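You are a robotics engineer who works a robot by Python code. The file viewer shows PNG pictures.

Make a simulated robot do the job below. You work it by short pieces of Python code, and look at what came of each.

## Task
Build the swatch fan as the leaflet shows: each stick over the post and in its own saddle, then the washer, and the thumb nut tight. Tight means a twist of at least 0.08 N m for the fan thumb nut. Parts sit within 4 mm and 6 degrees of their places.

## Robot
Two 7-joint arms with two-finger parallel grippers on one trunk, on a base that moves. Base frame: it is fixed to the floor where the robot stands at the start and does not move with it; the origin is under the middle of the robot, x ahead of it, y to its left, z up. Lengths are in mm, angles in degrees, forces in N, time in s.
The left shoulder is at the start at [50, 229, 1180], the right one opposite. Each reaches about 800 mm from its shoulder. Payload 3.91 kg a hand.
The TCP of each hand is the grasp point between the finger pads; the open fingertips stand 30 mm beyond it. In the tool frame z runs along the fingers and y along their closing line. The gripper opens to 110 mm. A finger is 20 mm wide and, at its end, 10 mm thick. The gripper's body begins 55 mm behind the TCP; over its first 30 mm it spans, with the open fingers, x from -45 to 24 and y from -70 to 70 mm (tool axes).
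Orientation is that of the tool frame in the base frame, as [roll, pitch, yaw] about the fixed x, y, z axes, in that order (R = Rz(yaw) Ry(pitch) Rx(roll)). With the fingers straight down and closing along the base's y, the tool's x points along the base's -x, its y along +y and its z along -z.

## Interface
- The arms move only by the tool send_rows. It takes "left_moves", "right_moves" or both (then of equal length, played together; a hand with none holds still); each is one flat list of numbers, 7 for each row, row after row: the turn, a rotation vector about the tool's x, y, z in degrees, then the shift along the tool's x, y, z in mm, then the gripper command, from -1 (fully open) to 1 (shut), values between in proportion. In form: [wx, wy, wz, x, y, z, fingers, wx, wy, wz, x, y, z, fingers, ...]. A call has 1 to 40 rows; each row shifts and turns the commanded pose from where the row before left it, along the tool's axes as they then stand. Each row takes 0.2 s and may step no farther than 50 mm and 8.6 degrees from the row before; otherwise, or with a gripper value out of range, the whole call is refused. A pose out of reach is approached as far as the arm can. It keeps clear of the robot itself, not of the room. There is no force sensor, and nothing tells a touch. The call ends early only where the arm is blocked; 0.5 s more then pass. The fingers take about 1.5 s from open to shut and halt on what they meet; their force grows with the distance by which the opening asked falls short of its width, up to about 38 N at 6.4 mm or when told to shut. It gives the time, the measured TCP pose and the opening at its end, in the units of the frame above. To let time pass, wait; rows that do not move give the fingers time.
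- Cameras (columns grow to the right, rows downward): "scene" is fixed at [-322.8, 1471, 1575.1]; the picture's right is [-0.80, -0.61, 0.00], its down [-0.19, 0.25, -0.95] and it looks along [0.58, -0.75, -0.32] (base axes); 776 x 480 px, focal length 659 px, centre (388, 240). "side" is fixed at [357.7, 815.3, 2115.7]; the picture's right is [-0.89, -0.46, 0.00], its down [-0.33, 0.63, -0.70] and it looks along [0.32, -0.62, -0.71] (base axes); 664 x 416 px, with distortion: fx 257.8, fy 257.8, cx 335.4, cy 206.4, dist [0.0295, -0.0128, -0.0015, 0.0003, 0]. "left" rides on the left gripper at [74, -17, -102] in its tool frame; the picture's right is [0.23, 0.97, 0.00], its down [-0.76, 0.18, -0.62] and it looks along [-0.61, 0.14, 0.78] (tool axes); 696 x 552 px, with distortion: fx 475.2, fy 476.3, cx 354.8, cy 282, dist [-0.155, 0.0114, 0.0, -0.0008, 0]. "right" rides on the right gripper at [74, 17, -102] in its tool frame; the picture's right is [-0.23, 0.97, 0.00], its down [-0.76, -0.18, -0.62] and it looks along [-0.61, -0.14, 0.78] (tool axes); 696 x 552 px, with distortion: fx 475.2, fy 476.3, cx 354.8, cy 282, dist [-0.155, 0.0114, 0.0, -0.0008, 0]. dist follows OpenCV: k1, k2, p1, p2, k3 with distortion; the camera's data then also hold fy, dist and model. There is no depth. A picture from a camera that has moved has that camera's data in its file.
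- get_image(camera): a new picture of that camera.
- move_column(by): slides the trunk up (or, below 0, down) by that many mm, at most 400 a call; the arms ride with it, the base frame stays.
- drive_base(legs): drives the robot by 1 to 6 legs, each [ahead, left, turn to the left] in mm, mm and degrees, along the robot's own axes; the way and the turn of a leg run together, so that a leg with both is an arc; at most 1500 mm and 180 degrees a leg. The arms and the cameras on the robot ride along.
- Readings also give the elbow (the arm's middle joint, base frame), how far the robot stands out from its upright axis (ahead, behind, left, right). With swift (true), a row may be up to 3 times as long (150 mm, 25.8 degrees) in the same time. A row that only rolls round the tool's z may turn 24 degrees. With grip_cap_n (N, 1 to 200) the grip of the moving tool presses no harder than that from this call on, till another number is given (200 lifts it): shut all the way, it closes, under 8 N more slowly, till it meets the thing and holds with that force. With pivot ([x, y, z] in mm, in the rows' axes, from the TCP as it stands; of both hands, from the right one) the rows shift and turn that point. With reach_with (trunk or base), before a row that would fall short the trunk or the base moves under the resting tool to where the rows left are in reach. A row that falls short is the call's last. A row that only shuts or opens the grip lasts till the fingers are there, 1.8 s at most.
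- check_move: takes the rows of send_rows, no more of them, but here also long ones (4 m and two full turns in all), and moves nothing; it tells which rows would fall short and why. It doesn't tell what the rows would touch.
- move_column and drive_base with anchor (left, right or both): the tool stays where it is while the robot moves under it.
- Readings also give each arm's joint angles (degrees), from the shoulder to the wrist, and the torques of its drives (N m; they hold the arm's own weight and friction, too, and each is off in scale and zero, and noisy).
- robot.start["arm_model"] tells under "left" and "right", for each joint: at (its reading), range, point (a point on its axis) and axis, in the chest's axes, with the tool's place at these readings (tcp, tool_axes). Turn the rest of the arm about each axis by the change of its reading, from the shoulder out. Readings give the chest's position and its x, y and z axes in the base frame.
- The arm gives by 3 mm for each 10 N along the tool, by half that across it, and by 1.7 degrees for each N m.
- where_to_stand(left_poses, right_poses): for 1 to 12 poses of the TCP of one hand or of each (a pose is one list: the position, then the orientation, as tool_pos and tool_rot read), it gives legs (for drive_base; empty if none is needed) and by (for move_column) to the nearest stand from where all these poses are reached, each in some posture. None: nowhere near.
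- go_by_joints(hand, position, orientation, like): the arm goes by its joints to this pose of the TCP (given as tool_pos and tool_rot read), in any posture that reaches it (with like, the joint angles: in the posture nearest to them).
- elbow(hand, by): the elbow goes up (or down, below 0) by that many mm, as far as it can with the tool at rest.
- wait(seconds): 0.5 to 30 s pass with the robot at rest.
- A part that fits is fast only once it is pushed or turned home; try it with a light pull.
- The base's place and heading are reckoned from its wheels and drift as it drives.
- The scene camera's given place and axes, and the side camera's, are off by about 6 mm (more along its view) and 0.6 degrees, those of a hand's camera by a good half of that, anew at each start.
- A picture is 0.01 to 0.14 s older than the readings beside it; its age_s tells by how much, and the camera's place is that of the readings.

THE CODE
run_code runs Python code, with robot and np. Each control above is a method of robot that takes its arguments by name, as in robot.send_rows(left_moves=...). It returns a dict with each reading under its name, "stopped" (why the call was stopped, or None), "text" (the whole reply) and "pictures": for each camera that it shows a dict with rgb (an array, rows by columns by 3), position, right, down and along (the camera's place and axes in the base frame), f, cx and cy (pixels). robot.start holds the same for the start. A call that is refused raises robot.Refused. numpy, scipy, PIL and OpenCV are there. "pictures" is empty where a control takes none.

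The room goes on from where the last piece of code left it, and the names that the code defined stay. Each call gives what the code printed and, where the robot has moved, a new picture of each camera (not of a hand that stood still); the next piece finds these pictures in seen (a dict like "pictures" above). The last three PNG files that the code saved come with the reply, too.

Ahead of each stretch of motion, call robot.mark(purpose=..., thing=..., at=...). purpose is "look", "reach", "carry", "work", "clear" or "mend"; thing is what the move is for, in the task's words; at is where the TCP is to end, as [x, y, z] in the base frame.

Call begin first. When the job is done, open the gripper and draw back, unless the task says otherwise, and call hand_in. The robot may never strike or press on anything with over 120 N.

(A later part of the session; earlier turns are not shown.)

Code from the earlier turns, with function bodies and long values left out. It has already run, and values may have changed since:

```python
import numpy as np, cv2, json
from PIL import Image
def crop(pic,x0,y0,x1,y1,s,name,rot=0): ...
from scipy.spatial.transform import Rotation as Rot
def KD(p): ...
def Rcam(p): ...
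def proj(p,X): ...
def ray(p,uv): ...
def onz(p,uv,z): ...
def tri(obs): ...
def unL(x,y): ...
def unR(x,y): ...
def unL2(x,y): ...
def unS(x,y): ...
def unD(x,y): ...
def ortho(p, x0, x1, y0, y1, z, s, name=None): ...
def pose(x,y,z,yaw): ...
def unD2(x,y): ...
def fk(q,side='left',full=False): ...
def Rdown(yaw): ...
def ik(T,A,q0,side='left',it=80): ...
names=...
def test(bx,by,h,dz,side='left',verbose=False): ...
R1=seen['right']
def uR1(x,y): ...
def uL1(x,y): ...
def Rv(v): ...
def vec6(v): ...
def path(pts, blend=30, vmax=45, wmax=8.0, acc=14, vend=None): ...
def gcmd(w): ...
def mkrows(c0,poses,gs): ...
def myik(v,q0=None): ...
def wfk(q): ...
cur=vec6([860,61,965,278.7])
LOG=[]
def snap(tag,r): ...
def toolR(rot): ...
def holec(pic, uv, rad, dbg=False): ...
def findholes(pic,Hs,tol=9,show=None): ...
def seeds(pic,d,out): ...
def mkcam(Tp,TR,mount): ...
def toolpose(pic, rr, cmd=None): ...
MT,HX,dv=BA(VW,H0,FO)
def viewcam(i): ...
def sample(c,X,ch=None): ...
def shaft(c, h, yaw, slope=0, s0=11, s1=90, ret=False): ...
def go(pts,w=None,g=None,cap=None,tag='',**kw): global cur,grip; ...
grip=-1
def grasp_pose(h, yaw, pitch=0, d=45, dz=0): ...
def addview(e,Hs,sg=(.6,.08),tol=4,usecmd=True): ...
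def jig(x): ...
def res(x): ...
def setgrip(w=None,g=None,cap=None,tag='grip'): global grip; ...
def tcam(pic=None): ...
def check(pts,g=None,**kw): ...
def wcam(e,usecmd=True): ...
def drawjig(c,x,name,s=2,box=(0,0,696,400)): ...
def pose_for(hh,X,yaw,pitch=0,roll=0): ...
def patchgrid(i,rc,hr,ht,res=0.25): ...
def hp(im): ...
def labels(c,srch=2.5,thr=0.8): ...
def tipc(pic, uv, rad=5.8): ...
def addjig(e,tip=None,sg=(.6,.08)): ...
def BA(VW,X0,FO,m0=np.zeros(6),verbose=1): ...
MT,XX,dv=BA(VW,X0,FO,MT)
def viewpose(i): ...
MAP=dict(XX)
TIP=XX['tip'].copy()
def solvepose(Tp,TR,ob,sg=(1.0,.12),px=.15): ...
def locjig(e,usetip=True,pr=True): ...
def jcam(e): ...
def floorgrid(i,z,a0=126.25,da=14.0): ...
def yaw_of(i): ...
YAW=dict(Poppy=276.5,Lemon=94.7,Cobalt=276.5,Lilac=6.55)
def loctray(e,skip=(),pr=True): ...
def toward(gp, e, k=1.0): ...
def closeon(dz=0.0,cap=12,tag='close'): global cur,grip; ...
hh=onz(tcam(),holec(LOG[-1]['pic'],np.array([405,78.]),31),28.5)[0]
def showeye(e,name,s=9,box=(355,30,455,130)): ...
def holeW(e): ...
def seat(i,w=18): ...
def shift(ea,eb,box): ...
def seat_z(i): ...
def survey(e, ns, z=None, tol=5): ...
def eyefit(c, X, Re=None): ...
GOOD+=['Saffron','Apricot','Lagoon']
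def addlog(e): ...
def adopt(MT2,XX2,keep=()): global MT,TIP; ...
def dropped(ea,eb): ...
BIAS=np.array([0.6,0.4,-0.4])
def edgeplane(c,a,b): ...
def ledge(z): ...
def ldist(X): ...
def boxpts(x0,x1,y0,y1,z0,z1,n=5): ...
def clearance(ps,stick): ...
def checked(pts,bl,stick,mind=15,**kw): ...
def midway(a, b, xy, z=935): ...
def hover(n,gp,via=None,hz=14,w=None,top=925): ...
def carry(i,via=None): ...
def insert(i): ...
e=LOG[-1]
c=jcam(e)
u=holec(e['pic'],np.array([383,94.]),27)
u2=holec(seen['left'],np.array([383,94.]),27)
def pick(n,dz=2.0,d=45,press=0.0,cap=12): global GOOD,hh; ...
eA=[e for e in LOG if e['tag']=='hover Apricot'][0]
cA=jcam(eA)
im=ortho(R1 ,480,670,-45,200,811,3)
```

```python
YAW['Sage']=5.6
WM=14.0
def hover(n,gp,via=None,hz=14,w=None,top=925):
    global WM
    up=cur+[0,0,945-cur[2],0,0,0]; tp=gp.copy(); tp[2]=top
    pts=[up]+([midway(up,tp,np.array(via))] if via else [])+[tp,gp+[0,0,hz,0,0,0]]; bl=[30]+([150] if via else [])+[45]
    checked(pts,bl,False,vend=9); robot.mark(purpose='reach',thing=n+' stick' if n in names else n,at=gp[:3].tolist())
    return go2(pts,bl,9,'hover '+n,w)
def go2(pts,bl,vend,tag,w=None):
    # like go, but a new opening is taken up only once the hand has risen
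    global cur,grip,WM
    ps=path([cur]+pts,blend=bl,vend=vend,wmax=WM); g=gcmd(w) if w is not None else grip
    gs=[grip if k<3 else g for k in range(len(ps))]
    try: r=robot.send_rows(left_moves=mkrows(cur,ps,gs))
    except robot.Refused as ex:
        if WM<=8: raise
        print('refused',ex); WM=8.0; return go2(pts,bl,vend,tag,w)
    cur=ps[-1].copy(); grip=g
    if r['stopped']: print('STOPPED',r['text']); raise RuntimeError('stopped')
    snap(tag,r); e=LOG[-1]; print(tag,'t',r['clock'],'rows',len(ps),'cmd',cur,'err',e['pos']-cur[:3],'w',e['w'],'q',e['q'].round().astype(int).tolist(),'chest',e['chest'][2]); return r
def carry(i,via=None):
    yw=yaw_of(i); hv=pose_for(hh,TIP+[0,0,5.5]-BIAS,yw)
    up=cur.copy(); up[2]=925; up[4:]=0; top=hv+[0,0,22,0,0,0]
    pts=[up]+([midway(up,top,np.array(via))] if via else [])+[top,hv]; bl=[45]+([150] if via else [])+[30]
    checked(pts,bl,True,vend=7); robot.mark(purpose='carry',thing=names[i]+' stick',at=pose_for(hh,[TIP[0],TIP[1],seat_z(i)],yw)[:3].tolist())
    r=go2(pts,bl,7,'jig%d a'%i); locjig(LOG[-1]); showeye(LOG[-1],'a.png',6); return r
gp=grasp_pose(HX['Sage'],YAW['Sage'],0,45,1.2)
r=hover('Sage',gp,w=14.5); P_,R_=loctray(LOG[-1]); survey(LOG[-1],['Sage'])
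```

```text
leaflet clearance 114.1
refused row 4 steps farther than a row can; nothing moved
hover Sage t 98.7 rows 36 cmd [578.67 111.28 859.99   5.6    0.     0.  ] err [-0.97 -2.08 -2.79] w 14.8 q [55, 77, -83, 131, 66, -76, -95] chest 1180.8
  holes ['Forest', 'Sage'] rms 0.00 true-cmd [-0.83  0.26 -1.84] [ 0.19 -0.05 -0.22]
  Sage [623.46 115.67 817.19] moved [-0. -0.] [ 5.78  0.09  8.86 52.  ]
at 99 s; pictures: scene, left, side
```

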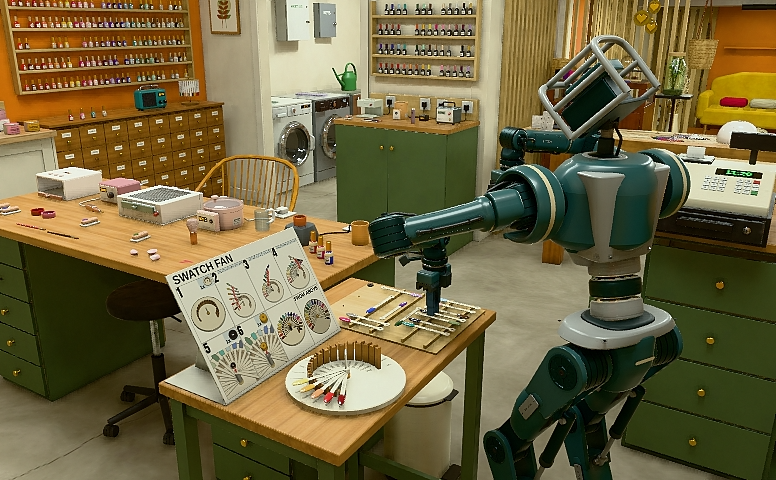

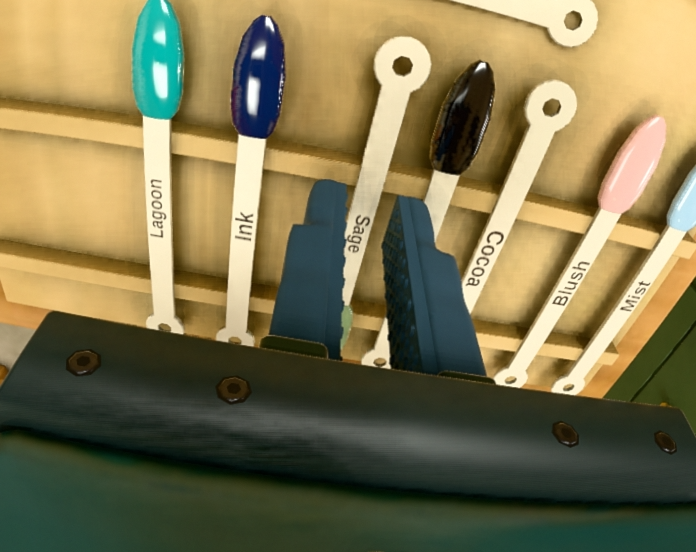

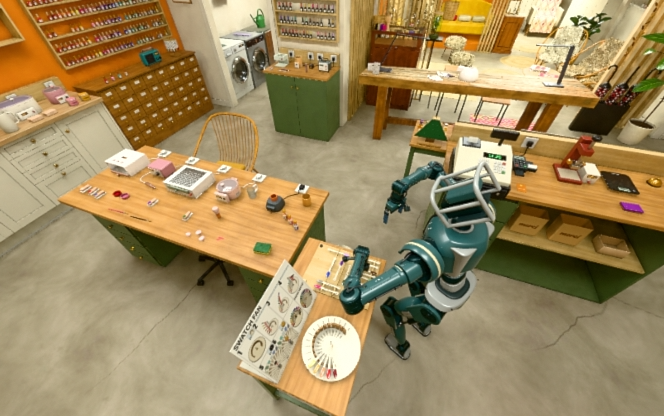

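```python
c=jcam(LOG[-1])
for n,uv,yw in (('Cocoa',(551,106),5),('Jet',(380,362),186),('Blush',(511,379),185),('Mist',(569,387),185)):
    X=onz(c,uv,817.3)[0]; u=holec(c,np.array(uv,float),8.5*475/np.linalg.norm(X-c['position']))
    if u is not None: X=onz(c,u,817.3)[0]
    s=shaft(c,X,yw,0,11,88); print(n,u is not None,X,np.round(s,2)); HX[n]=X; MAP[n]=X; YAW[n]=s[0]
GOOD.append('Cocoa')
def toward(gp,e,k=1.0):
    v=gp.copy(); v[:3]-=np.array([.7,.7,.5])*(e['P']-e['cmd'][:3]); return v
BIAS=np.array([0.2,0.0,-0.4])
pick('Sage',1.2,press=1.0); carry(5); r=insert(5)
```

```text
Cocoa True [628.21  67.04 817.3 ] [ 6.35  0.11  8.98 64.  ]
Jet False [502.54  78.02 817.3 ] [183.24  -3.06   5.17   4.  ]
Blush True [509.98  14.4  817.3 ] [186.63  -0.22   9.07  77.  ]
Mist True [513.58 -17.44 817.3 ] [186.64  -0.19   9.11  77.  ]
down Sage t 99.6 rows 4 cmd [579.27 110.96 845.91   5.78   0.     0.  ] err [ 0.13 -0.06  0.09] [ 0.32 -0.17 -0.47] w 14.7 q [54, 76, -84, 130, 64, -74, -95] chest 1180.9
  holes ['Forest', 'Sage', 'Cocoa'] rms 0.02 true-cmd [0.13 0.09 0.37] [ 0.17 -0.11 -0.33]
  hole in tool [44.24 -0.33 29.18]
close t 100.8 w 7.8 err [-0.17 -0.56  0.59] tq [ 5.65  4.79  3.25  2.67 -0.01  0.14  0.02] None
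  hh [44.33  0.07 28.76]
  leaflet clearance 96.9
jig5 a t 108.2 rows 35 cmd [577.5  529.18 918.31 236.1    0.     0.  ] err [ 1.4   0.32 -1.11] w 7.8 q [66, 120, -96, 88, 104, -64, 43] chest 1179.9
  n 15 rms 0.10 tip d [0.13 0.47] r 5.4/5.5 n 22 true-cmd [-0.42  0.52 -1.23] [-0.07  0.15 -0.22] hole-tip [-0.84  0.58  4.78]
jig5 c t 109.5 rows 5 cmd [578.34 528.6  906.53 236.1    0.     0.  ] err [ 0.76  0.9  -0.53] [-0.03  0.14 -0.3 ] w 7.8 q [66, 119, -98, 88, 104, -63, 43] chest 1179.9
  n 15 rms 0.09 tip d [0.19 0.45] r 5.6/5.9 n 36 true-cmd [-0.12 -0.23 -0.92] [-0.03  0.17 -0.26] hole-tip [ 0.26 -0.71 -6.7 ]
at 110 s; pictures: scene, left, side, a.png
```

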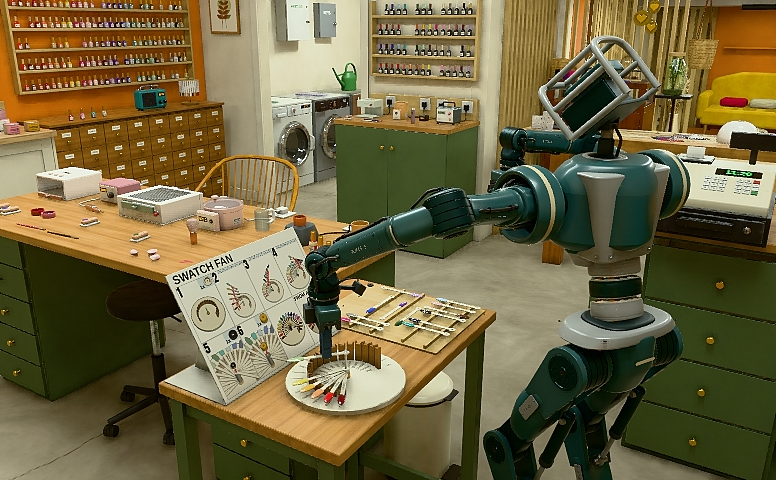

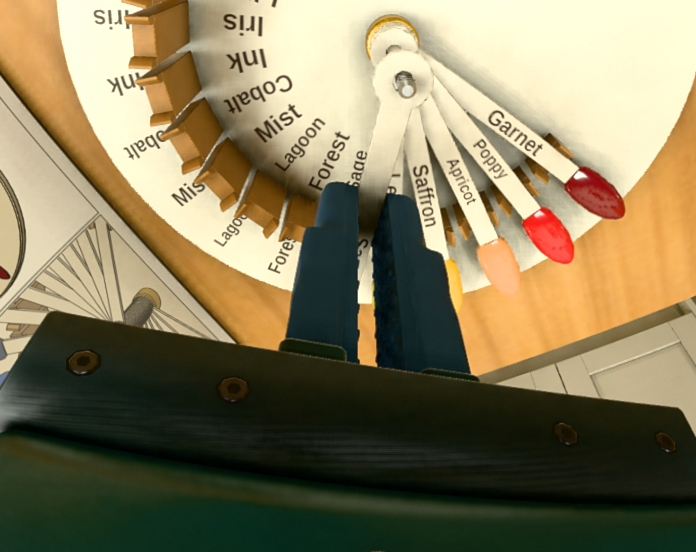

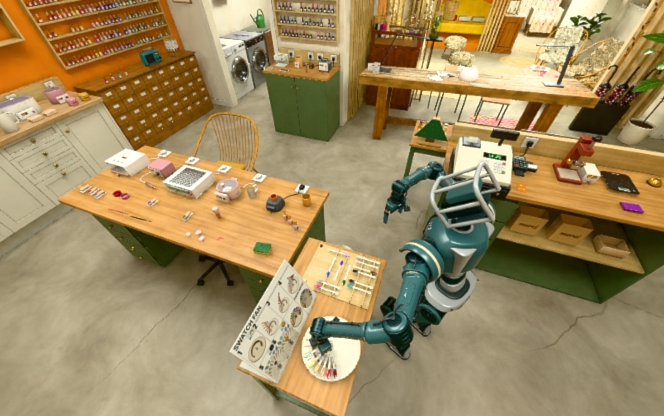

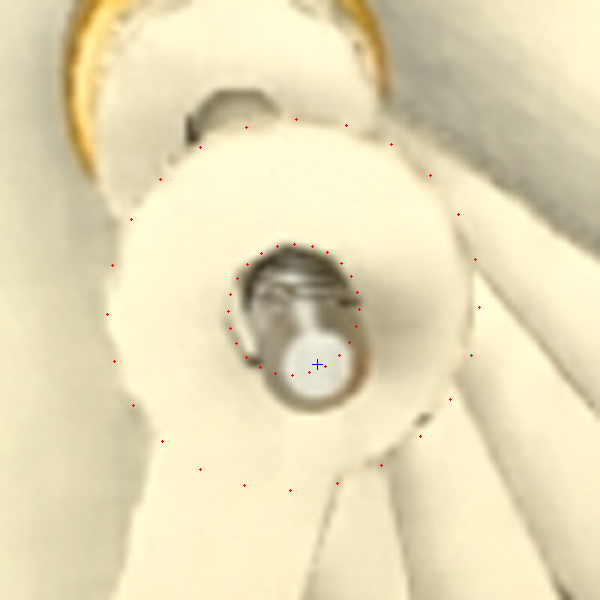

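```python
def seat(i,w=18):
    prot=max(0,30-hh[2]-1.2)
    zt=seat_z(i)+prot+0.3
    d=np.r_[TIP[:2],zt+0.2]-holeW(LOG[-1]); ez=LOG[-1]['P'][2]-cur[2]; d[2]+=0.6*(ez-0.4)
    go([cur+np.r_[d[:2]*.6,-3,0,0,0],cur+np.r_[d[:2]*.6,d[2],0,0,0]],tag='jig%d d'%i,vmax=8,acc=4,vend=2.5,blend=2); locjig(LOG[-1],usetip=False)
    h=holeW(LOG[-1])[2]; print('  above seat',round(h-seat_z(i),2),'tips above previous',round(h-seat_z(i)-prot,2))
    if h-zt>1.2:
        go([cur+[0,0,-(h-zt)*.8,0,0,0]],tag='jig%d e'%i,vmax=3,acc=3); locjig(LOG[-1],usetip=False); print('  above seat',round(holeW(LOG[-1])[2]-seat_z(i),2))
    robot.mark(purpose='clear',thing=names[i]+' stick',at=[cur[0],cur[1],945.])
    setgrip(w=w,tag='open%d'%i); crop(LOG[-1]['pic'],250,10,520,370,1.5,'a.png')
def insert(i):
    for k in range(3):
        d=TIP+[0,0,2.9]-holeW(LOG[-1]); e=np.hypot(*d[:2])
        if e>4 or (len(LOG[-1]['ob'])<6 and 'tip' not in LOG[-1]['ob']): raise RuntimeError('check alignment')
        if e<1.1: break
        d[2]=min(d[2],0) if k else d[2]; d[:2]*=.8
        go([cur+np.r_[d,0,0,0]],tag='jig%d b'%i,vmax=5,acc=2); locjig(LOG[-1])
    else: raise RuntimeError('not aligned')
    d=TIP+[0,0,-7]-holeW(LOG[-1]); gap=holeW(LOG[-1])[2]-TIP[2]; d[:2]*=.75
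    r=go([cur+np.r_[d[:2],-max(.5,gap-3.5),0,0,0],cur+np.r_[d,0,0,0]],tag='jig%d c'%i,vmax=3,acc=1.2,vend=3,blend=1); locjig(LOG[-1]); showeye(LOG[-1],'a.png',5)
    return r
seat(5)
YAW['Forest']=shaft(viewcam(1),HX['Forest'],276,0,11,88)[0]; print(YAW['Forest'])
gp=grasp_pose(HX['Forest'],YAW['Forest'],0,45,1.2)
r=hover('Forest',gp,hz=17); P_,R_=loctray(LOG[-1]); survey(LOG[-1],['Forest'])
```

```text
jig5 d t 111.3 rows 7 cmd [578.18 529.02 868.34 236.1    0.     0.  ] err [1.52 0.58 0.46] [-0.03  0.14 -0.3 ] w 7.8 q [67, 115, -104, 85, 105, -57, 43] chest 1179.9
  n 4 rms 0.05  true-cmd [ 0.05  0.26 -0.15] [-0.05  0.11 -0.26] hole-tip [  0.31   0.19 -44.15]
  above seat 0.5 tips above previous 0.47
open5 t 111.8 w 18.1 err [1.72 0.48 0.36] None
277.1892518176592
  leaflet clearance 107.9
hover Forest t 115.5 rows 16 cmd [648.48 114.31 853.14 277.19   0.     0.  ] err [-0.48 -1.81 -2.84] w 18.1 q [56, 72, -78, 117, 71, -76, 165] chest 1180.2
  holes ['Iris', 'Forest', 'Cocoa'] rms 0.03 true-cmd [-0.01 -1.09 -2.75] [ 0.15  0.06 -0.19]
  Forest [654.12  69.66 807.34] moved [ 0.01 -0.  ] [277.19   0.08   8.66  36.  ]
at 115 s; pictures: scene, left, side, a.png
```

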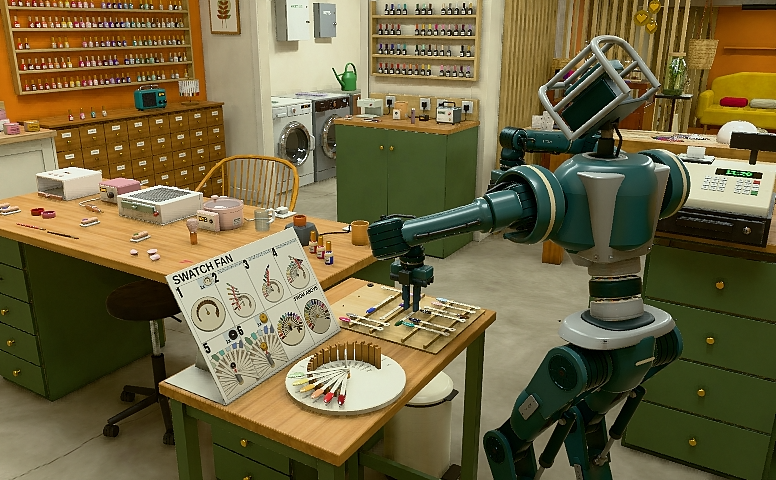

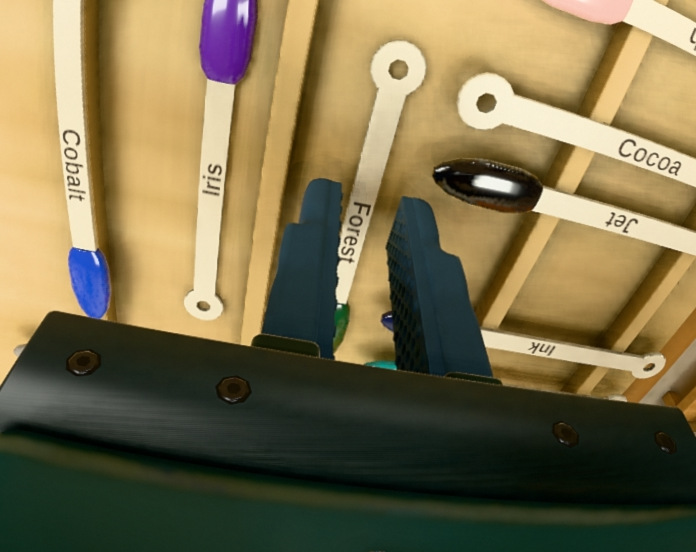

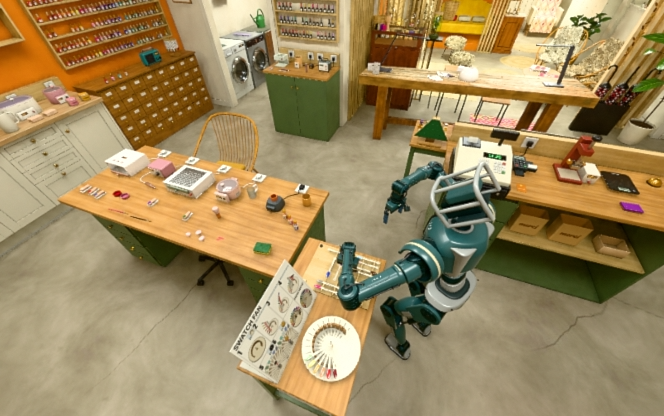

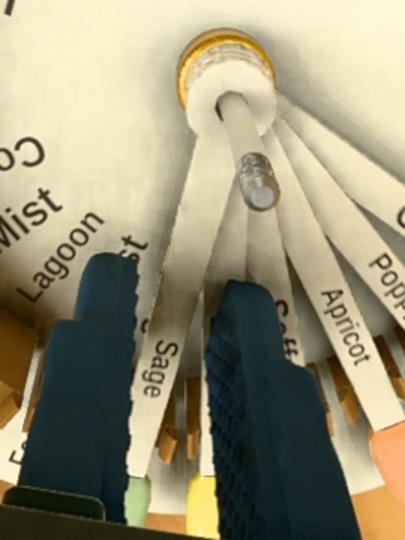

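```python
def toward(gp,e,k=1.0):
    v=gp.copy(); v[:3]-=np.array([.4,.4,0])*(e['P']-e['cmd'][:3])+[0.2,0,0.25]; return v
c=jcam(LOG[-1]); u=holec(c,np.array([649,364.]),14); print(u,onz(c,u,817.4),HX['Ink'])
pick('Forest',1.2,press=0.9); carry(6); r=insert(6)
```

```text
[648.9  366.76] [[494.78 142.68 817.4 ]] [494.83 142.97 817.45]
down Forest t 116.5 rows 4 cmd [648.29 114.75 834.99 277.19   0.     0.  ] err [ 1.21 -0.25  0.81] [ 0.09  0.11 -0.29] w 18.1 q [54, 71, -79, 115, 70, -74, 165] chest 1180.4
  holes ['Iris', 'Forest', 'Cocoa'] rms 0.02 true-cmd [ 0.6  -0.39  1.08] [ 0.09  0.02 -0.21]
  hole in tool [45.04  0.24 28.66]
close t 117.7 w 8.1 err [ 0.81 -0.75  0.81] tq [ 6.68  4.67  3.66  2.23 -0.11  0.42  0.03] None
  hh [44.64 -0.13 28.66]
  leaflet clearance 84.4
jig6 a t 121.3 rows 16 cmd [585.75 522.45 918.21 222.1    0.     0.  ] err [ 1.55  0.75 -1.11] w 8.0 q [64, 119, -94, 89, 104, -64, 31] chest 1179.8
  n 16 rms 0.08 tip d [0.03 0.69] r 5.4/5.5 n 24 true-cmd [ 0.57  0.07 -0.49] [ 0.13 -0.19  0.16] hole-tip [0.54 0.04 5.24]
jig6 c t 122.8 rows 5 cmd [585.35 522.42 905.97 222.1    0.     0.  ] err [ 0.85 -0.32 -1.57] [-0.01 -0.14  0.1 ] w 8.0 q [64, 118, -96, 88, 104, -62, 31] chest 1179.8
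  n 16 rms 0.09 tip d [0.18 0.76] r 5.7/6.0 n 37 true-cmd [ 0.05  0.26 -1.2 ] [ 0.13 -0.14  0.18] hole-tip [-0.39  0.19 -7.68]
at 123 s; pictures: scene, left, side, a.png
```

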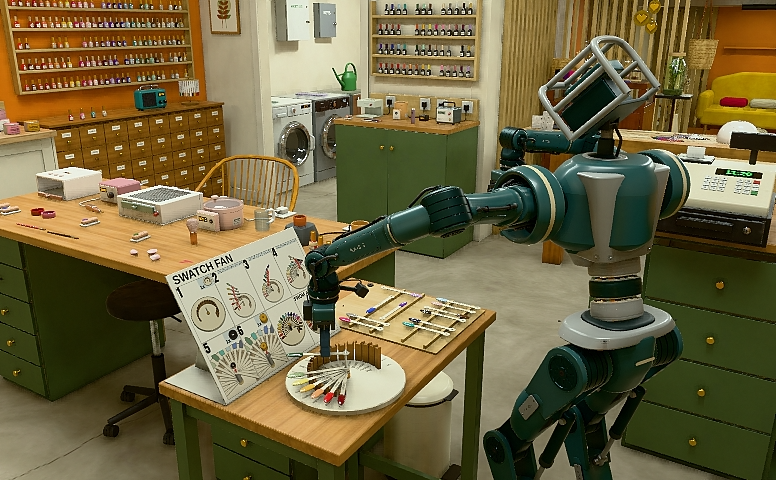

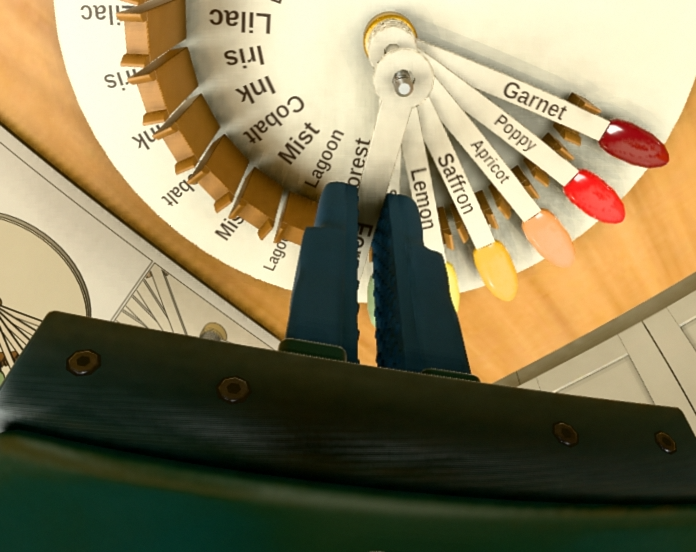

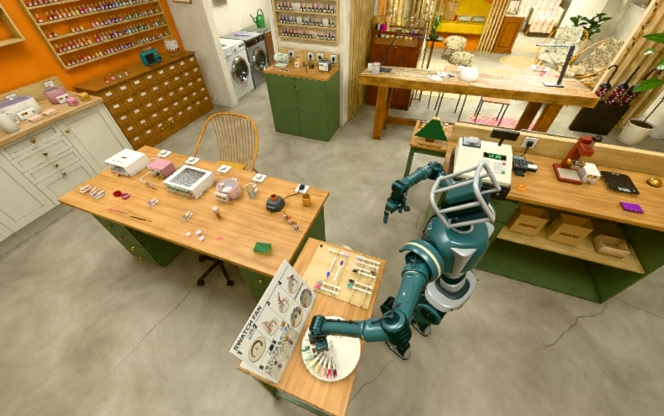

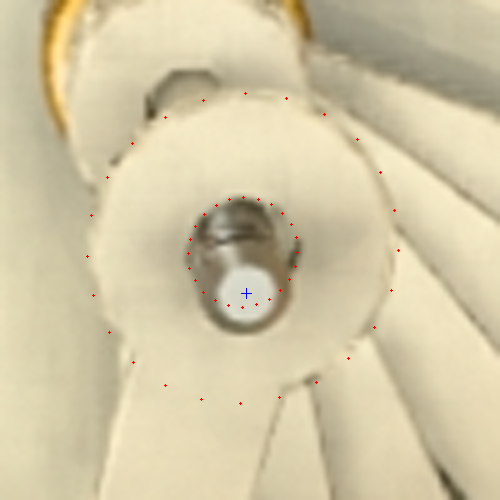

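```python
def fetch(n,dz=2.2,via=None,w=None,hz=15):
    gp=grasp_pose(HX[n],YAW[n],0,45,dz); hover(n,gp,via=via,w=w,hz=hz)
    P_,R_=loctray(LOG[-1]); old=HX[n].copy(); ob=survey(LOG[-1],[n])
    if n not in ob or np.linalg.norm(HX[n]-old)>3: raise RuntimeError('stick not where expected')
    if n not in GOOD: GOOD.append(n)
    crop(LOG[-1]['pic'],200,10,560,370,1.3,'b.png')
HX['Ink']=np.array([494.8,142.75,817.4]); MAP['Ink']=HX['Ink']; GOOD.append('Ink')
seat(6); crop(LOG[-1]['pic'],250,10,520,370,1.3,'c.png')
fetch('Lagoon'); pick('Lagoon',2.2); carry(7); r=insert(7)
```

```text
jig6 d t 124.1 rows 6 cmd [585.58 522.3  871.08 222.1    0.     0.  ] err [ 0.52 -0.9   0.32] [-0.01 -0.14  0.2 ] w 8.1 q [65, 114, -102, 86, 105, -56, 31] chest 1179.8
  n 7 rms 0.06  true-cmd [-0.01  0.46 -0.11] [ 0.05 -0.11  0.14] hole-tip [ -0.25   0.26 -41.42]
  above seat 0.83 tips above previous 0.69
open6 t 124.7 w 18.1 err [ 0.62 -1.3  -0.18] None
  leaflet clearance 108.1
hover Lagoon t 127.9 rows 14 cmd [536.81 178.88 860.25 186.49   0.     0.  ] err [ 0.59 -0.48 -1.15] w 18.1 q [50, 94, -85, 139, 64, -66, 80] chest 1177.3
  holes ['Lagoon', 'Cocoa', 'Ink'] rms 0.11 true-cmd [-0.07 -0.23 -0.63] [0.16 0.06 0.08]
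  Lagoon [492.12 173.75 817.45] moved [ 0.02 -0.05] [186.51   0.1    8.88  60.  ]
down Lagoon t 129.0 rows 4 cmd [536.66 178.94 845.   186.51   0.     0.  ] err [ 0.24 -0.14 -0.6 ] [ 0.11 -0.09  0.09] w 18.1 q [49, 92, -87, 138, 61, -64, 81] chest 1177.3
  holes ['Lagoon', 'Ink'] rms 0.05 true-cmd [-0.04 -0.24 -0.39] [ 0.07 -0.09  0.07]
  hole in tool [44.81  0.14 27.09]
close t 130.2 w 7.8 err [ 0.24 -0.24 -0.6 ] tq [3.71 5.95 3.26 3.22 0.01 0.24 0.02] None
  hh [44.72  0.1  27.09]
  leaflet clearance 71.3
jig7 a t 133.3 rows 14 cmd [592.22 513.4  916.64 208.1    0.     0.  ] err [-0.22 -0.9  -0.74] w 7.8 q [63, 118, -93, 90, 104, -64, 19] chest 1179.5
  n 18 rms 0.08 tip d [0.18 0.04] r 5.4/5.5 n 35 true-cmd [-0.53 -0.97 -0.87] [ 0.09  0.05 -0.14] hole-tip [-0.81 -0.83  5.04]
jig7 b t 134.0 rows 2 cmd [592.86 514.06 914.5  208.1    0.     0.  ] err [ 1.04 -0.66 -0.2 ] [ 0.09  0.05 -0.  ] w 7.8 q [63, 117, -93, 89, 104, -63, 19] chest 1179.5
  n 15 rms 0.08 tip d [0.42 0.62] r 5.4/5.6 n 23 true-cmd [ 0.15 -0.18 -0.02] [ 0.22  0.03 -0.09] hole-tip [0.55 0.65 3.69]
jig7 c t 135.3 rows 5 cmd [592.45 513.57 903.81 208.1    0.     0.  ] err [ 0.95 -0.67 -1.21] [ 0.09  0.05 -0.  ] w 7.8 q [63, 117, -95, 89, 104, -61, 19] chest 1179.5
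  n 13 rms 0.07 tip d [ 0.29 -0.05] r 5.8/6.0 n 34 true-cmd [-0.24 -0.45 -0.86] [ 0.19  0.05 -0.12] hole-tip [-0.28 -0.1  -7.81]
at 135 s; pictures: scene, left, side, c.png, b.png, a.png
```

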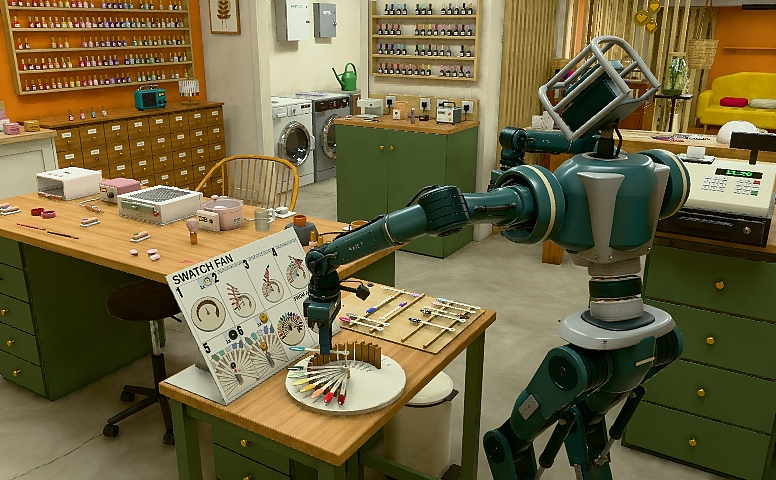

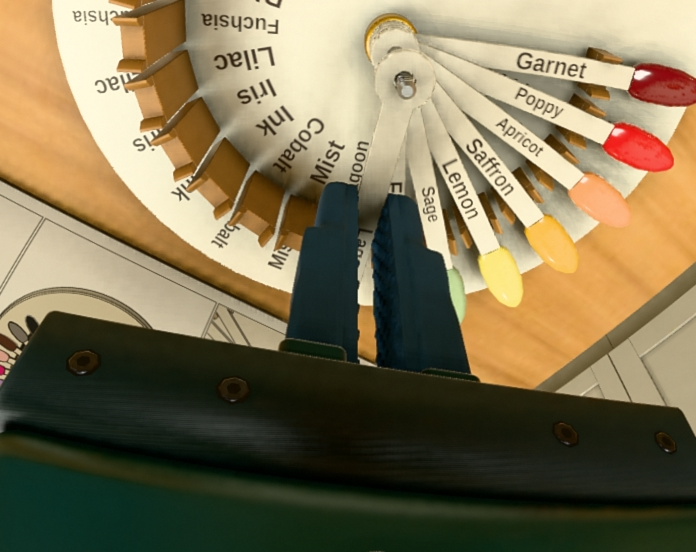

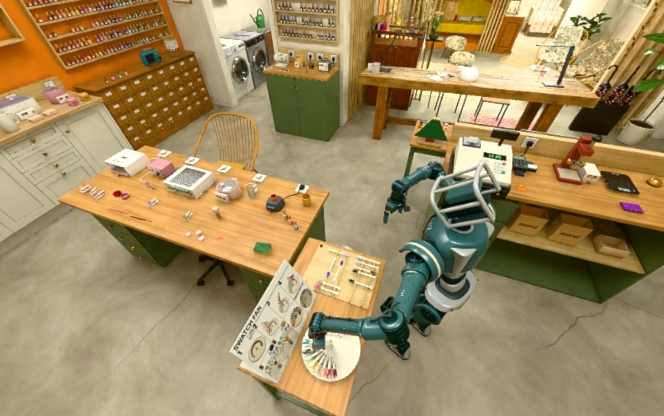

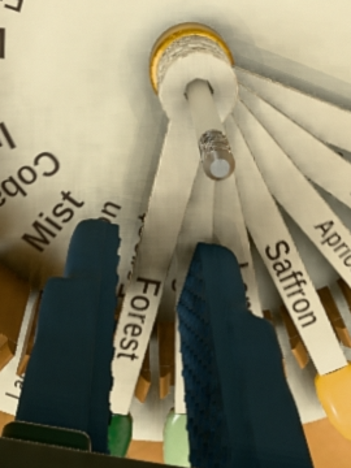

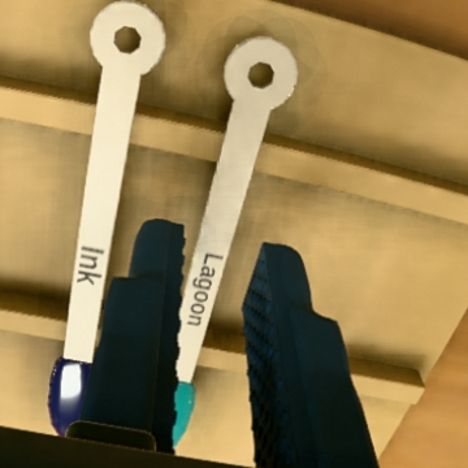

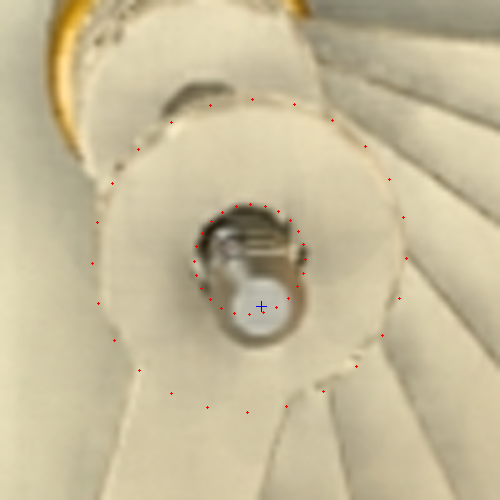

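```python
BIAS=np.array([0.0,-0.1,-0.6])
seat(7); crop(LOG[-1]['pic'],250,10,520,370,1.3,'c.png')
GOOD+=['Blush','Mist']
fetch('Mist',2.0); pick('Mist',2.0); carry(8); r=insert(8)
```

```text
jig7 d t 136.7 rows 6 cmd [592.62 513.64 873.24 208.1    0.     0.  ] err [ 1.28 -1.34  0.26] [ 0.09  0.05 -0.  ] w 7.8 q [63, 114, -100, 87, 104, -56, 18] chest 1179.5
  n 8 rms 0.07  true-cmd [ 0.18 -0.16 -0.44] [ 0.13 -0.03 -0.16] hole-tip [  0.33   0.25 -38.  ]
  above seat 1.85 tips above previous 0.14
open7 t 137.3 w 17.6 err [ 0.68 -1.44 -1.04] None
  leaflet clearance 112.5
hover Mist t 141.3 rows 18 cmd [558.28 -12.23 860.3  186.64   0.     0.  ] err [-0.48  0.13 -1.2 ] w 17.9 q [58, 51, -81, 127, 64, -89, 104] chest 1177.4
  holes ['Blush', 'Mist'] rms 0.02 true-cmd [-0.91 -0.09 -0.42] [ 0.13  0.04 -0.07]
  Mist [513.58 -17.43 817.3 ] moved [-0.    0.01] [186.54   0.11   8.9   59.  ]
down Mist t 142.4 rows 4 cmd [558.45 -12.27 845.05 186.54   0.     0.  ] err [ 0.55 -0.13 -0.95] [ 0.2   0.02 -0.04] w 17.9 q [56, 51, -82, 125, 62, -87, 103] chest 1177.4
  holes ['Blush', 'Mist'] rms 0.02 true-cmd [ 0.07 -0.33 -0.41] [0.11 0.01 0.05]
  hole in tool [45.2   0.3  27.34]
close t 143.6 w 8.1 err [-0.05  0.07 -1.35] tq [8.87 1.82 4.21 3.43 0.02 0.23 0.08] None
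  hh [44.66 -0.11 27.34]
  leaflet clearance 66.0
jig8 a t 147.7 rows 18 cmd [596.21 503.5  917.09 194.1    0.     0.  ] err [ 0.79 -0.2   0.51] w 8.1 q [62, 117, -92, 91, 103, -63, 7] chest 1181.9
  n 14 rms 0.06 tip d [0.27 0.48] r 5.3/5.5 n 25 true-cmd [-0.07 -0.32 -0.02] [ 0.24 -0.04 -0.17] hole-tip [-0.08  0.02  6.  ]
jig8 c t 149.2 rows 6 cmd [596.27 503.49 904.09 194.1    0.     0.  ] err [ 0.23 -0.79 -0.79] [ 0.12 -0.07 -0.2 ] w 8.1 q [62, 116, -95, 91, 103, -61, 7] chest 1181.9
  n 13 rms 0.07 tip d [0.44 0.14] r 5.8/6.0 n 35 true-cmd [-0.75 -0.29 -0.58] [ 0.25 -0.09 -0.13] hole-tip [-0.67  0.02 -7.59]
at 149 s; pictures: scene, left, side, c.png, b.png, a.png
```

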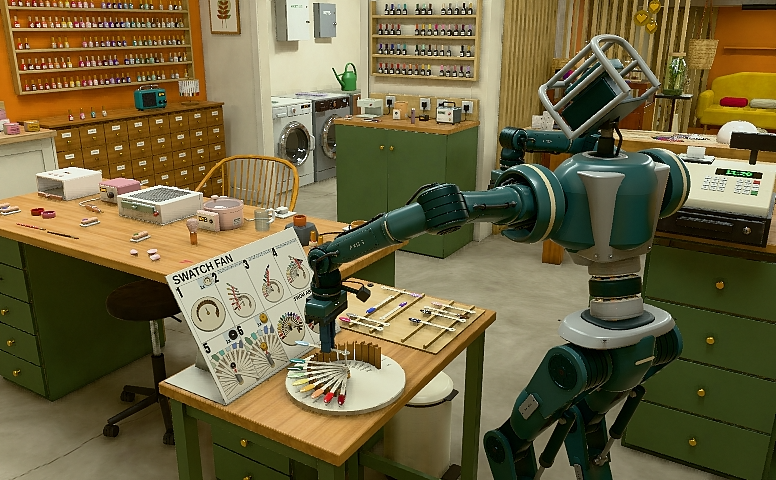

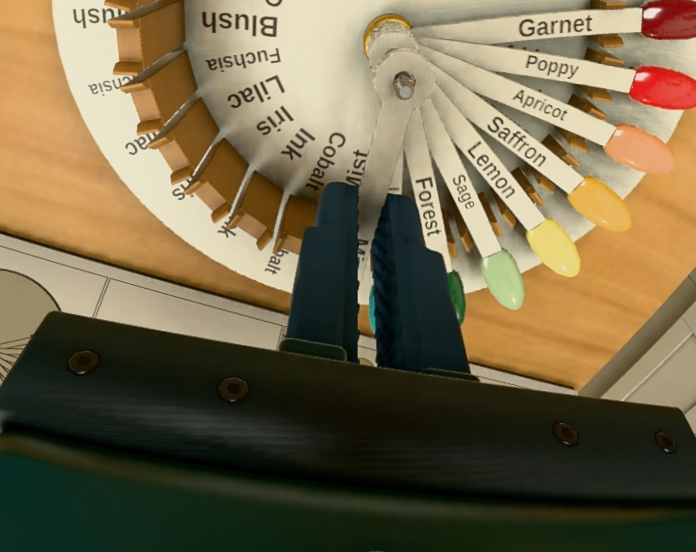

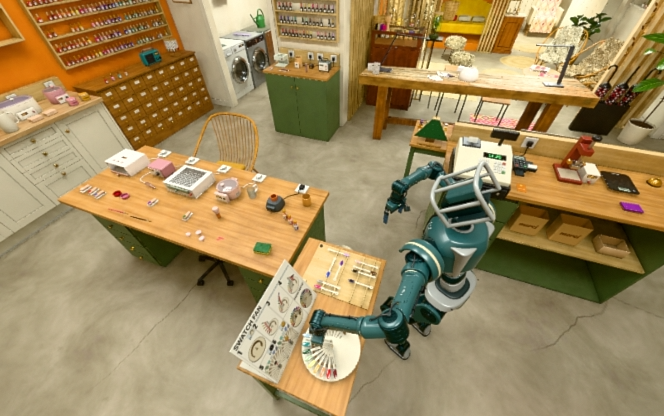

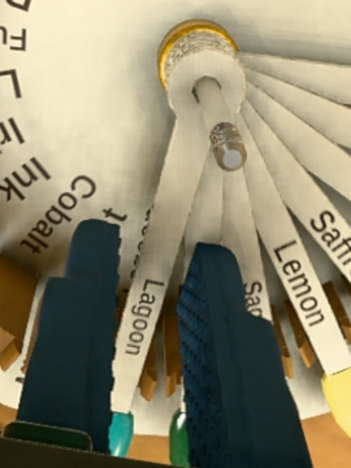

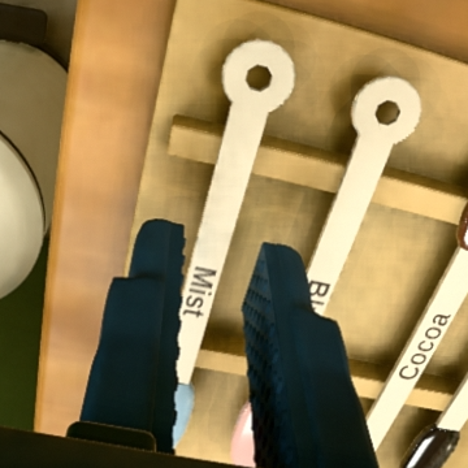

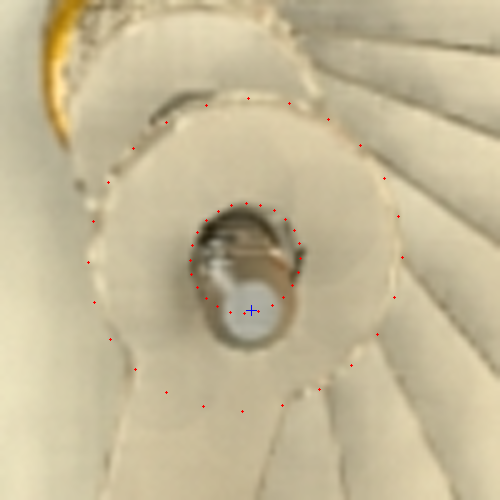

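```python
seat(8); crop(LOG[-1]['pic'],250,10,520,370,1.3,'c.png')
fetch('Cobalt',1.0,hz=14)
def strip(c,h,yaw,z,s0=-45,s1=140,hw=14,s=6):
    ex=np.array([np.cos(np.radians(yaw)),np.sin(np.radians(yaw)),0]); ey=np.array([-ex[1],ex[0],0])
    ss=np.arange(s0,s1,1/s); t=np.arange(-hw,hw,1/s)
    im=sample(c,np.r_[h[:2],z]-ss[None,:,None]*ex+t[:,None,None]*ey).clip(0,255).astype(np.uint8).copy()
    for o in (-4.5,4.5): im[int((hw+o)*s),::8]=(255,0,0)
    return im
es=[e for e in LOG if e['tag'] in('hover Poppy','hover Lemon','hover Cobalt')]
Image.fromarray(np.vstack([strip(jcam(e),HX['Cobalt'],YAW['Cobalt'],816.2,-35,150) for e in es]+[strip(viewcam(3),HX['Cobalt'],YAW['Cobalt'],816.2,-35,150)])).save('a.png')
```

```text
jig8 d t 150.7 rows 6 cmd [596.67 503.48 875.6  194.1    0.     0.  ] err [-1.07 -0.18  1.1 ] [-0.17 -0.15 -0.  ] w 8.1 q [62, 114, -99, 89, 104, -56, 7] chest 1181.9
  n 9 rms 0.07  true-cmd [-0.75  0.49  0.16] [-0.01 -0.1  -0.04] hole-tip [ -0.24   0.59 -35.3 ]
  above seat 2.15 tips above previous 0.69
open8 t 151.3 w 18.0 err [-0.57  1.12  0.3 ] None
  leaflet clearance 71.4
hover Cobalt t 154.9 rows 16 cmd [746.07 114.06 860.42 276.5    0.     0.  ] err [-0.57 -2.56 -0.32] w 18.1 q [58, 63, -72, 94, 75, -81, 150] chest 1181.3
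  holes ['Cobalt'] rms 0.00 true-cmd [-0.1  -1.73 -0.66] [-0.01  0.12 -0.24]
  Cobalt [751.16  69.35 817.42] moved [-0.  0.] [276.74   0.15   8.98  34.  ]
at 155 s; pictures: scene, left, side, c.png, b.png, a.png
```

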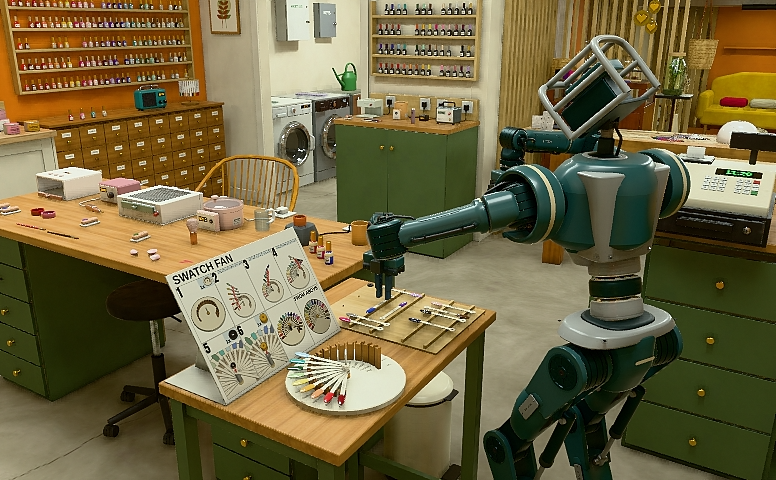

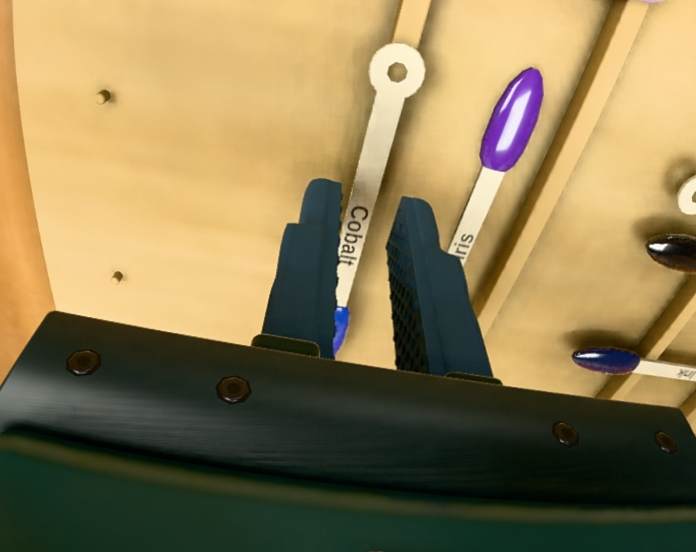

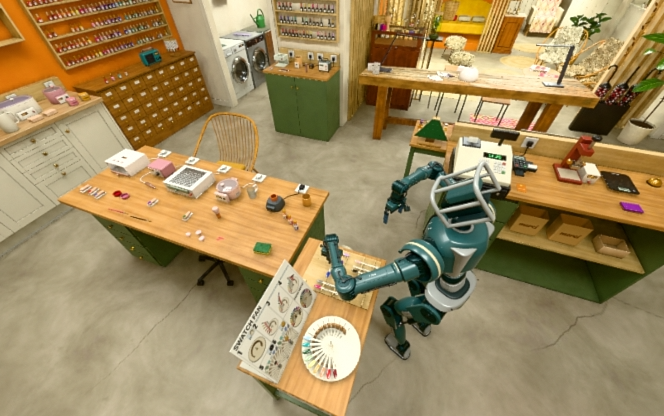

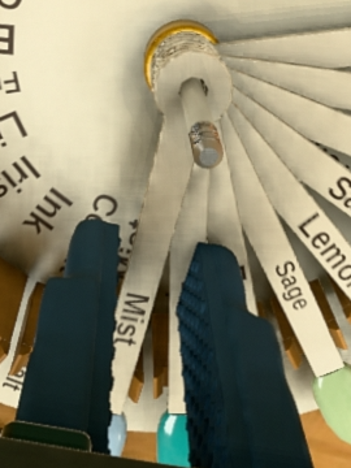

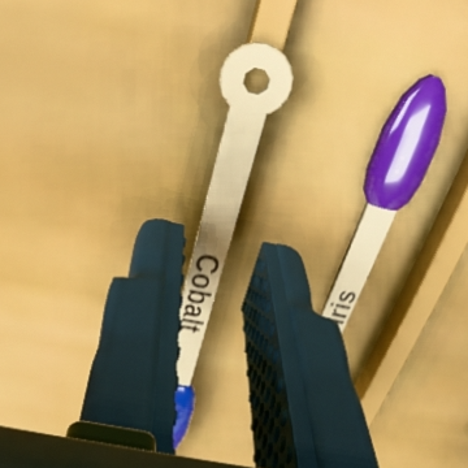

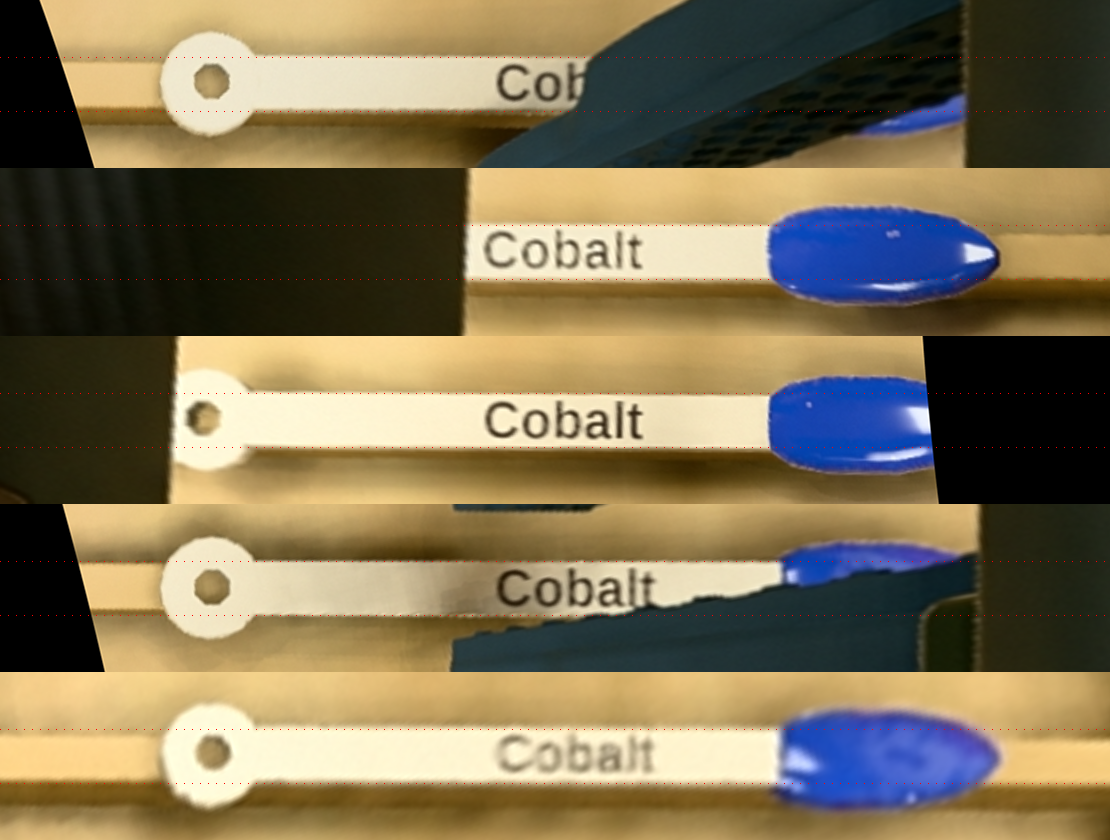

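```python
PT={}
def pgrid(C,yaw,hr,ht):
    a=np.radians(yaw); er=np.array([np.cos(a),np.sin(a),0]); et=np.array([-np.sin(a),np.cos(a),0])
    u=np.arange(-hr,hr+1e-6,.25); v=np.arange(-ht,ht+1e-6,.25)
    return np.array(C)+u[None,:,None]*er+v[::-1][:,None,None]*et,er,et
def addpatch(n,c,C,yaw,hr=7,ht=3.25):
    T=hp(sample(c,pgrid(C,yaw,hr+3,ht+3)[0]))[12:-12,12:-12].copy(); PT[n]=(np.array(C,float),yaw,hr,ht,T); MAP[n]=np.array(C,float)
def patches(c,ns,srch=2.5,thr=0.8):
    out={}
    for n in ns:
        C,yaw,hr,ht,T=PT[n]; X,er,et=pgrid(C,yaw,hr+srch,ht+srch); k=int(srch*4)
        cc=(X[[0,0,-1,-1],[0,-1,0,-1]]-c['position'])@Rcam(c).T
        if (cc[:,2]<30).any() or (np.hypot(cc[:,0],cc[:,1])/cc[:,2]>1.15).any(): continue
        uv=proj(c,X[[k,k,-1-k,-1-k],[k,-1-k,k,-1-k]])
        if uv.min()<1 or uv[:,0].max()>694 or uv[:,1].max()>400: continue
        m=cv2.matchTemplate(hp(sample(c,X)),T,cv2.TM_CCOEFF_NORMED); y,x=np.unravel_index(m.argmax(),m.shape)
        if m[y,x]<thr or y in(0,m.shape[0]-1) or x in(0,m.shape[1]-1): continue
        dx=x+0.5*(m[y,x-1]-m[y,x+1])/(m[y,x-1]-2*m[y,x]+m[y,x+1])-k; dy=y+0.5*(m[y-1,x]-m[y+1,x])/(m[y-1,x]-2*m[y,x]+m[y+1,x])-k
        out[n]=proj(c,C+er*dx/4-et*dy/4)[0]
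    return out
def along(n,s,dz=1.2): a=np.radians(YAW[n]); return HX[n]-s*np.array([np.cos(a),np.sin(a),0])+[0,0,dz]
addpatch('tCob',viewcam(3),along('Cobalt',56),YAW['Cobalt'],7,2.75); addpatch('tIris',viewcam(2),HX['Iris']+60*np.array([.11,-.994,0])+[0,0,1.2],96,7,2.75)
TPAT=['tCob','tIris']
for e in es[:3]:
    c=jcam(e); o=patches(c,TPAT); print(e['tag'],{k:onz(c,v,MAP[k][2])[0]-MAP[k] for k,v in o.items()})
def loctray(e,skip=(),pr=True):
    c,Tp,TR=wcam(e); ob=findholes(c,{k:HX[k] for k in GOOD if k not in skip},3.5); P_,R_,rms=Tp,TR,0
    if ob:
        P_,R_,rms=solvepose(Tp,TR,ob,sg=(.8,.1)); c=mkcam(P_,R_,MT); c['rgb']=e['pic']['rgb']
        o=patches(c,TPAT)
        if o: ob.update(o); P_,R_,rms=solvepose(Tp,TR,ob,sg=(.8,.1))
    e['P']=P_;e['R']=R_;e['ob']=ob
    if pr: print('  holes',list(ob),'rms %.2f'%rms,'true-cmd',P_-e['cmd'][:3],Rot.from_matrix(R_@Rv(e['cmd']).T).as_rotvec(degrees=True))
    return P_,R_
P_,R_=loctray(LOG[-1])
gp=grasp_pose(HX['Cobalt'],276.6,0,45,1.2); t=toward(gp,LOG[-1])
r=go([t+[0,0,6,0,0,0],t],tag='down Cobalt',vmax=7,acc=5,vend=2.5,blend=4); P_,R_=loctray(LOG[-1]); ht=R_.T@(HX['Cobalt']-P_); print(ht)
```

```text
hover Poppy {'tIris': array([ 0.78, -0.62,  0.  ])}
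hover Lemon {'tCob': array([-0.37,  1.67,  0.  ]), 'tIris': array([0.59, 0.64, 0.  ])}
hover Lemon {'tCob': array([-0.16,  0.91,  0.  ])}
  holes ['Cobalt', 'tCob'] rms 0.11 true-cmd [ 0.23 -1.67 -0.68] [-0.04  0.11 -0.64]
down Cobalt t 156.2 rows 4 cmd [745.7  114.72 845.97 276.6    0.     0.  ] err [-0.5  -1.22  0.23] [ 0.  -0.   0.1] w 18.1 q [57, 62, -72, 94, 74, -79, 150] chest 1181.3
  holes ['Cobalt', 'tCob'] rms 0.09 true-cmd [-0.42 -0.39 -0.12] [-0.02  0.05 -0.33]
[45.34 -0.96 28.44]
at 156 s; pictures: scene, left, side
```

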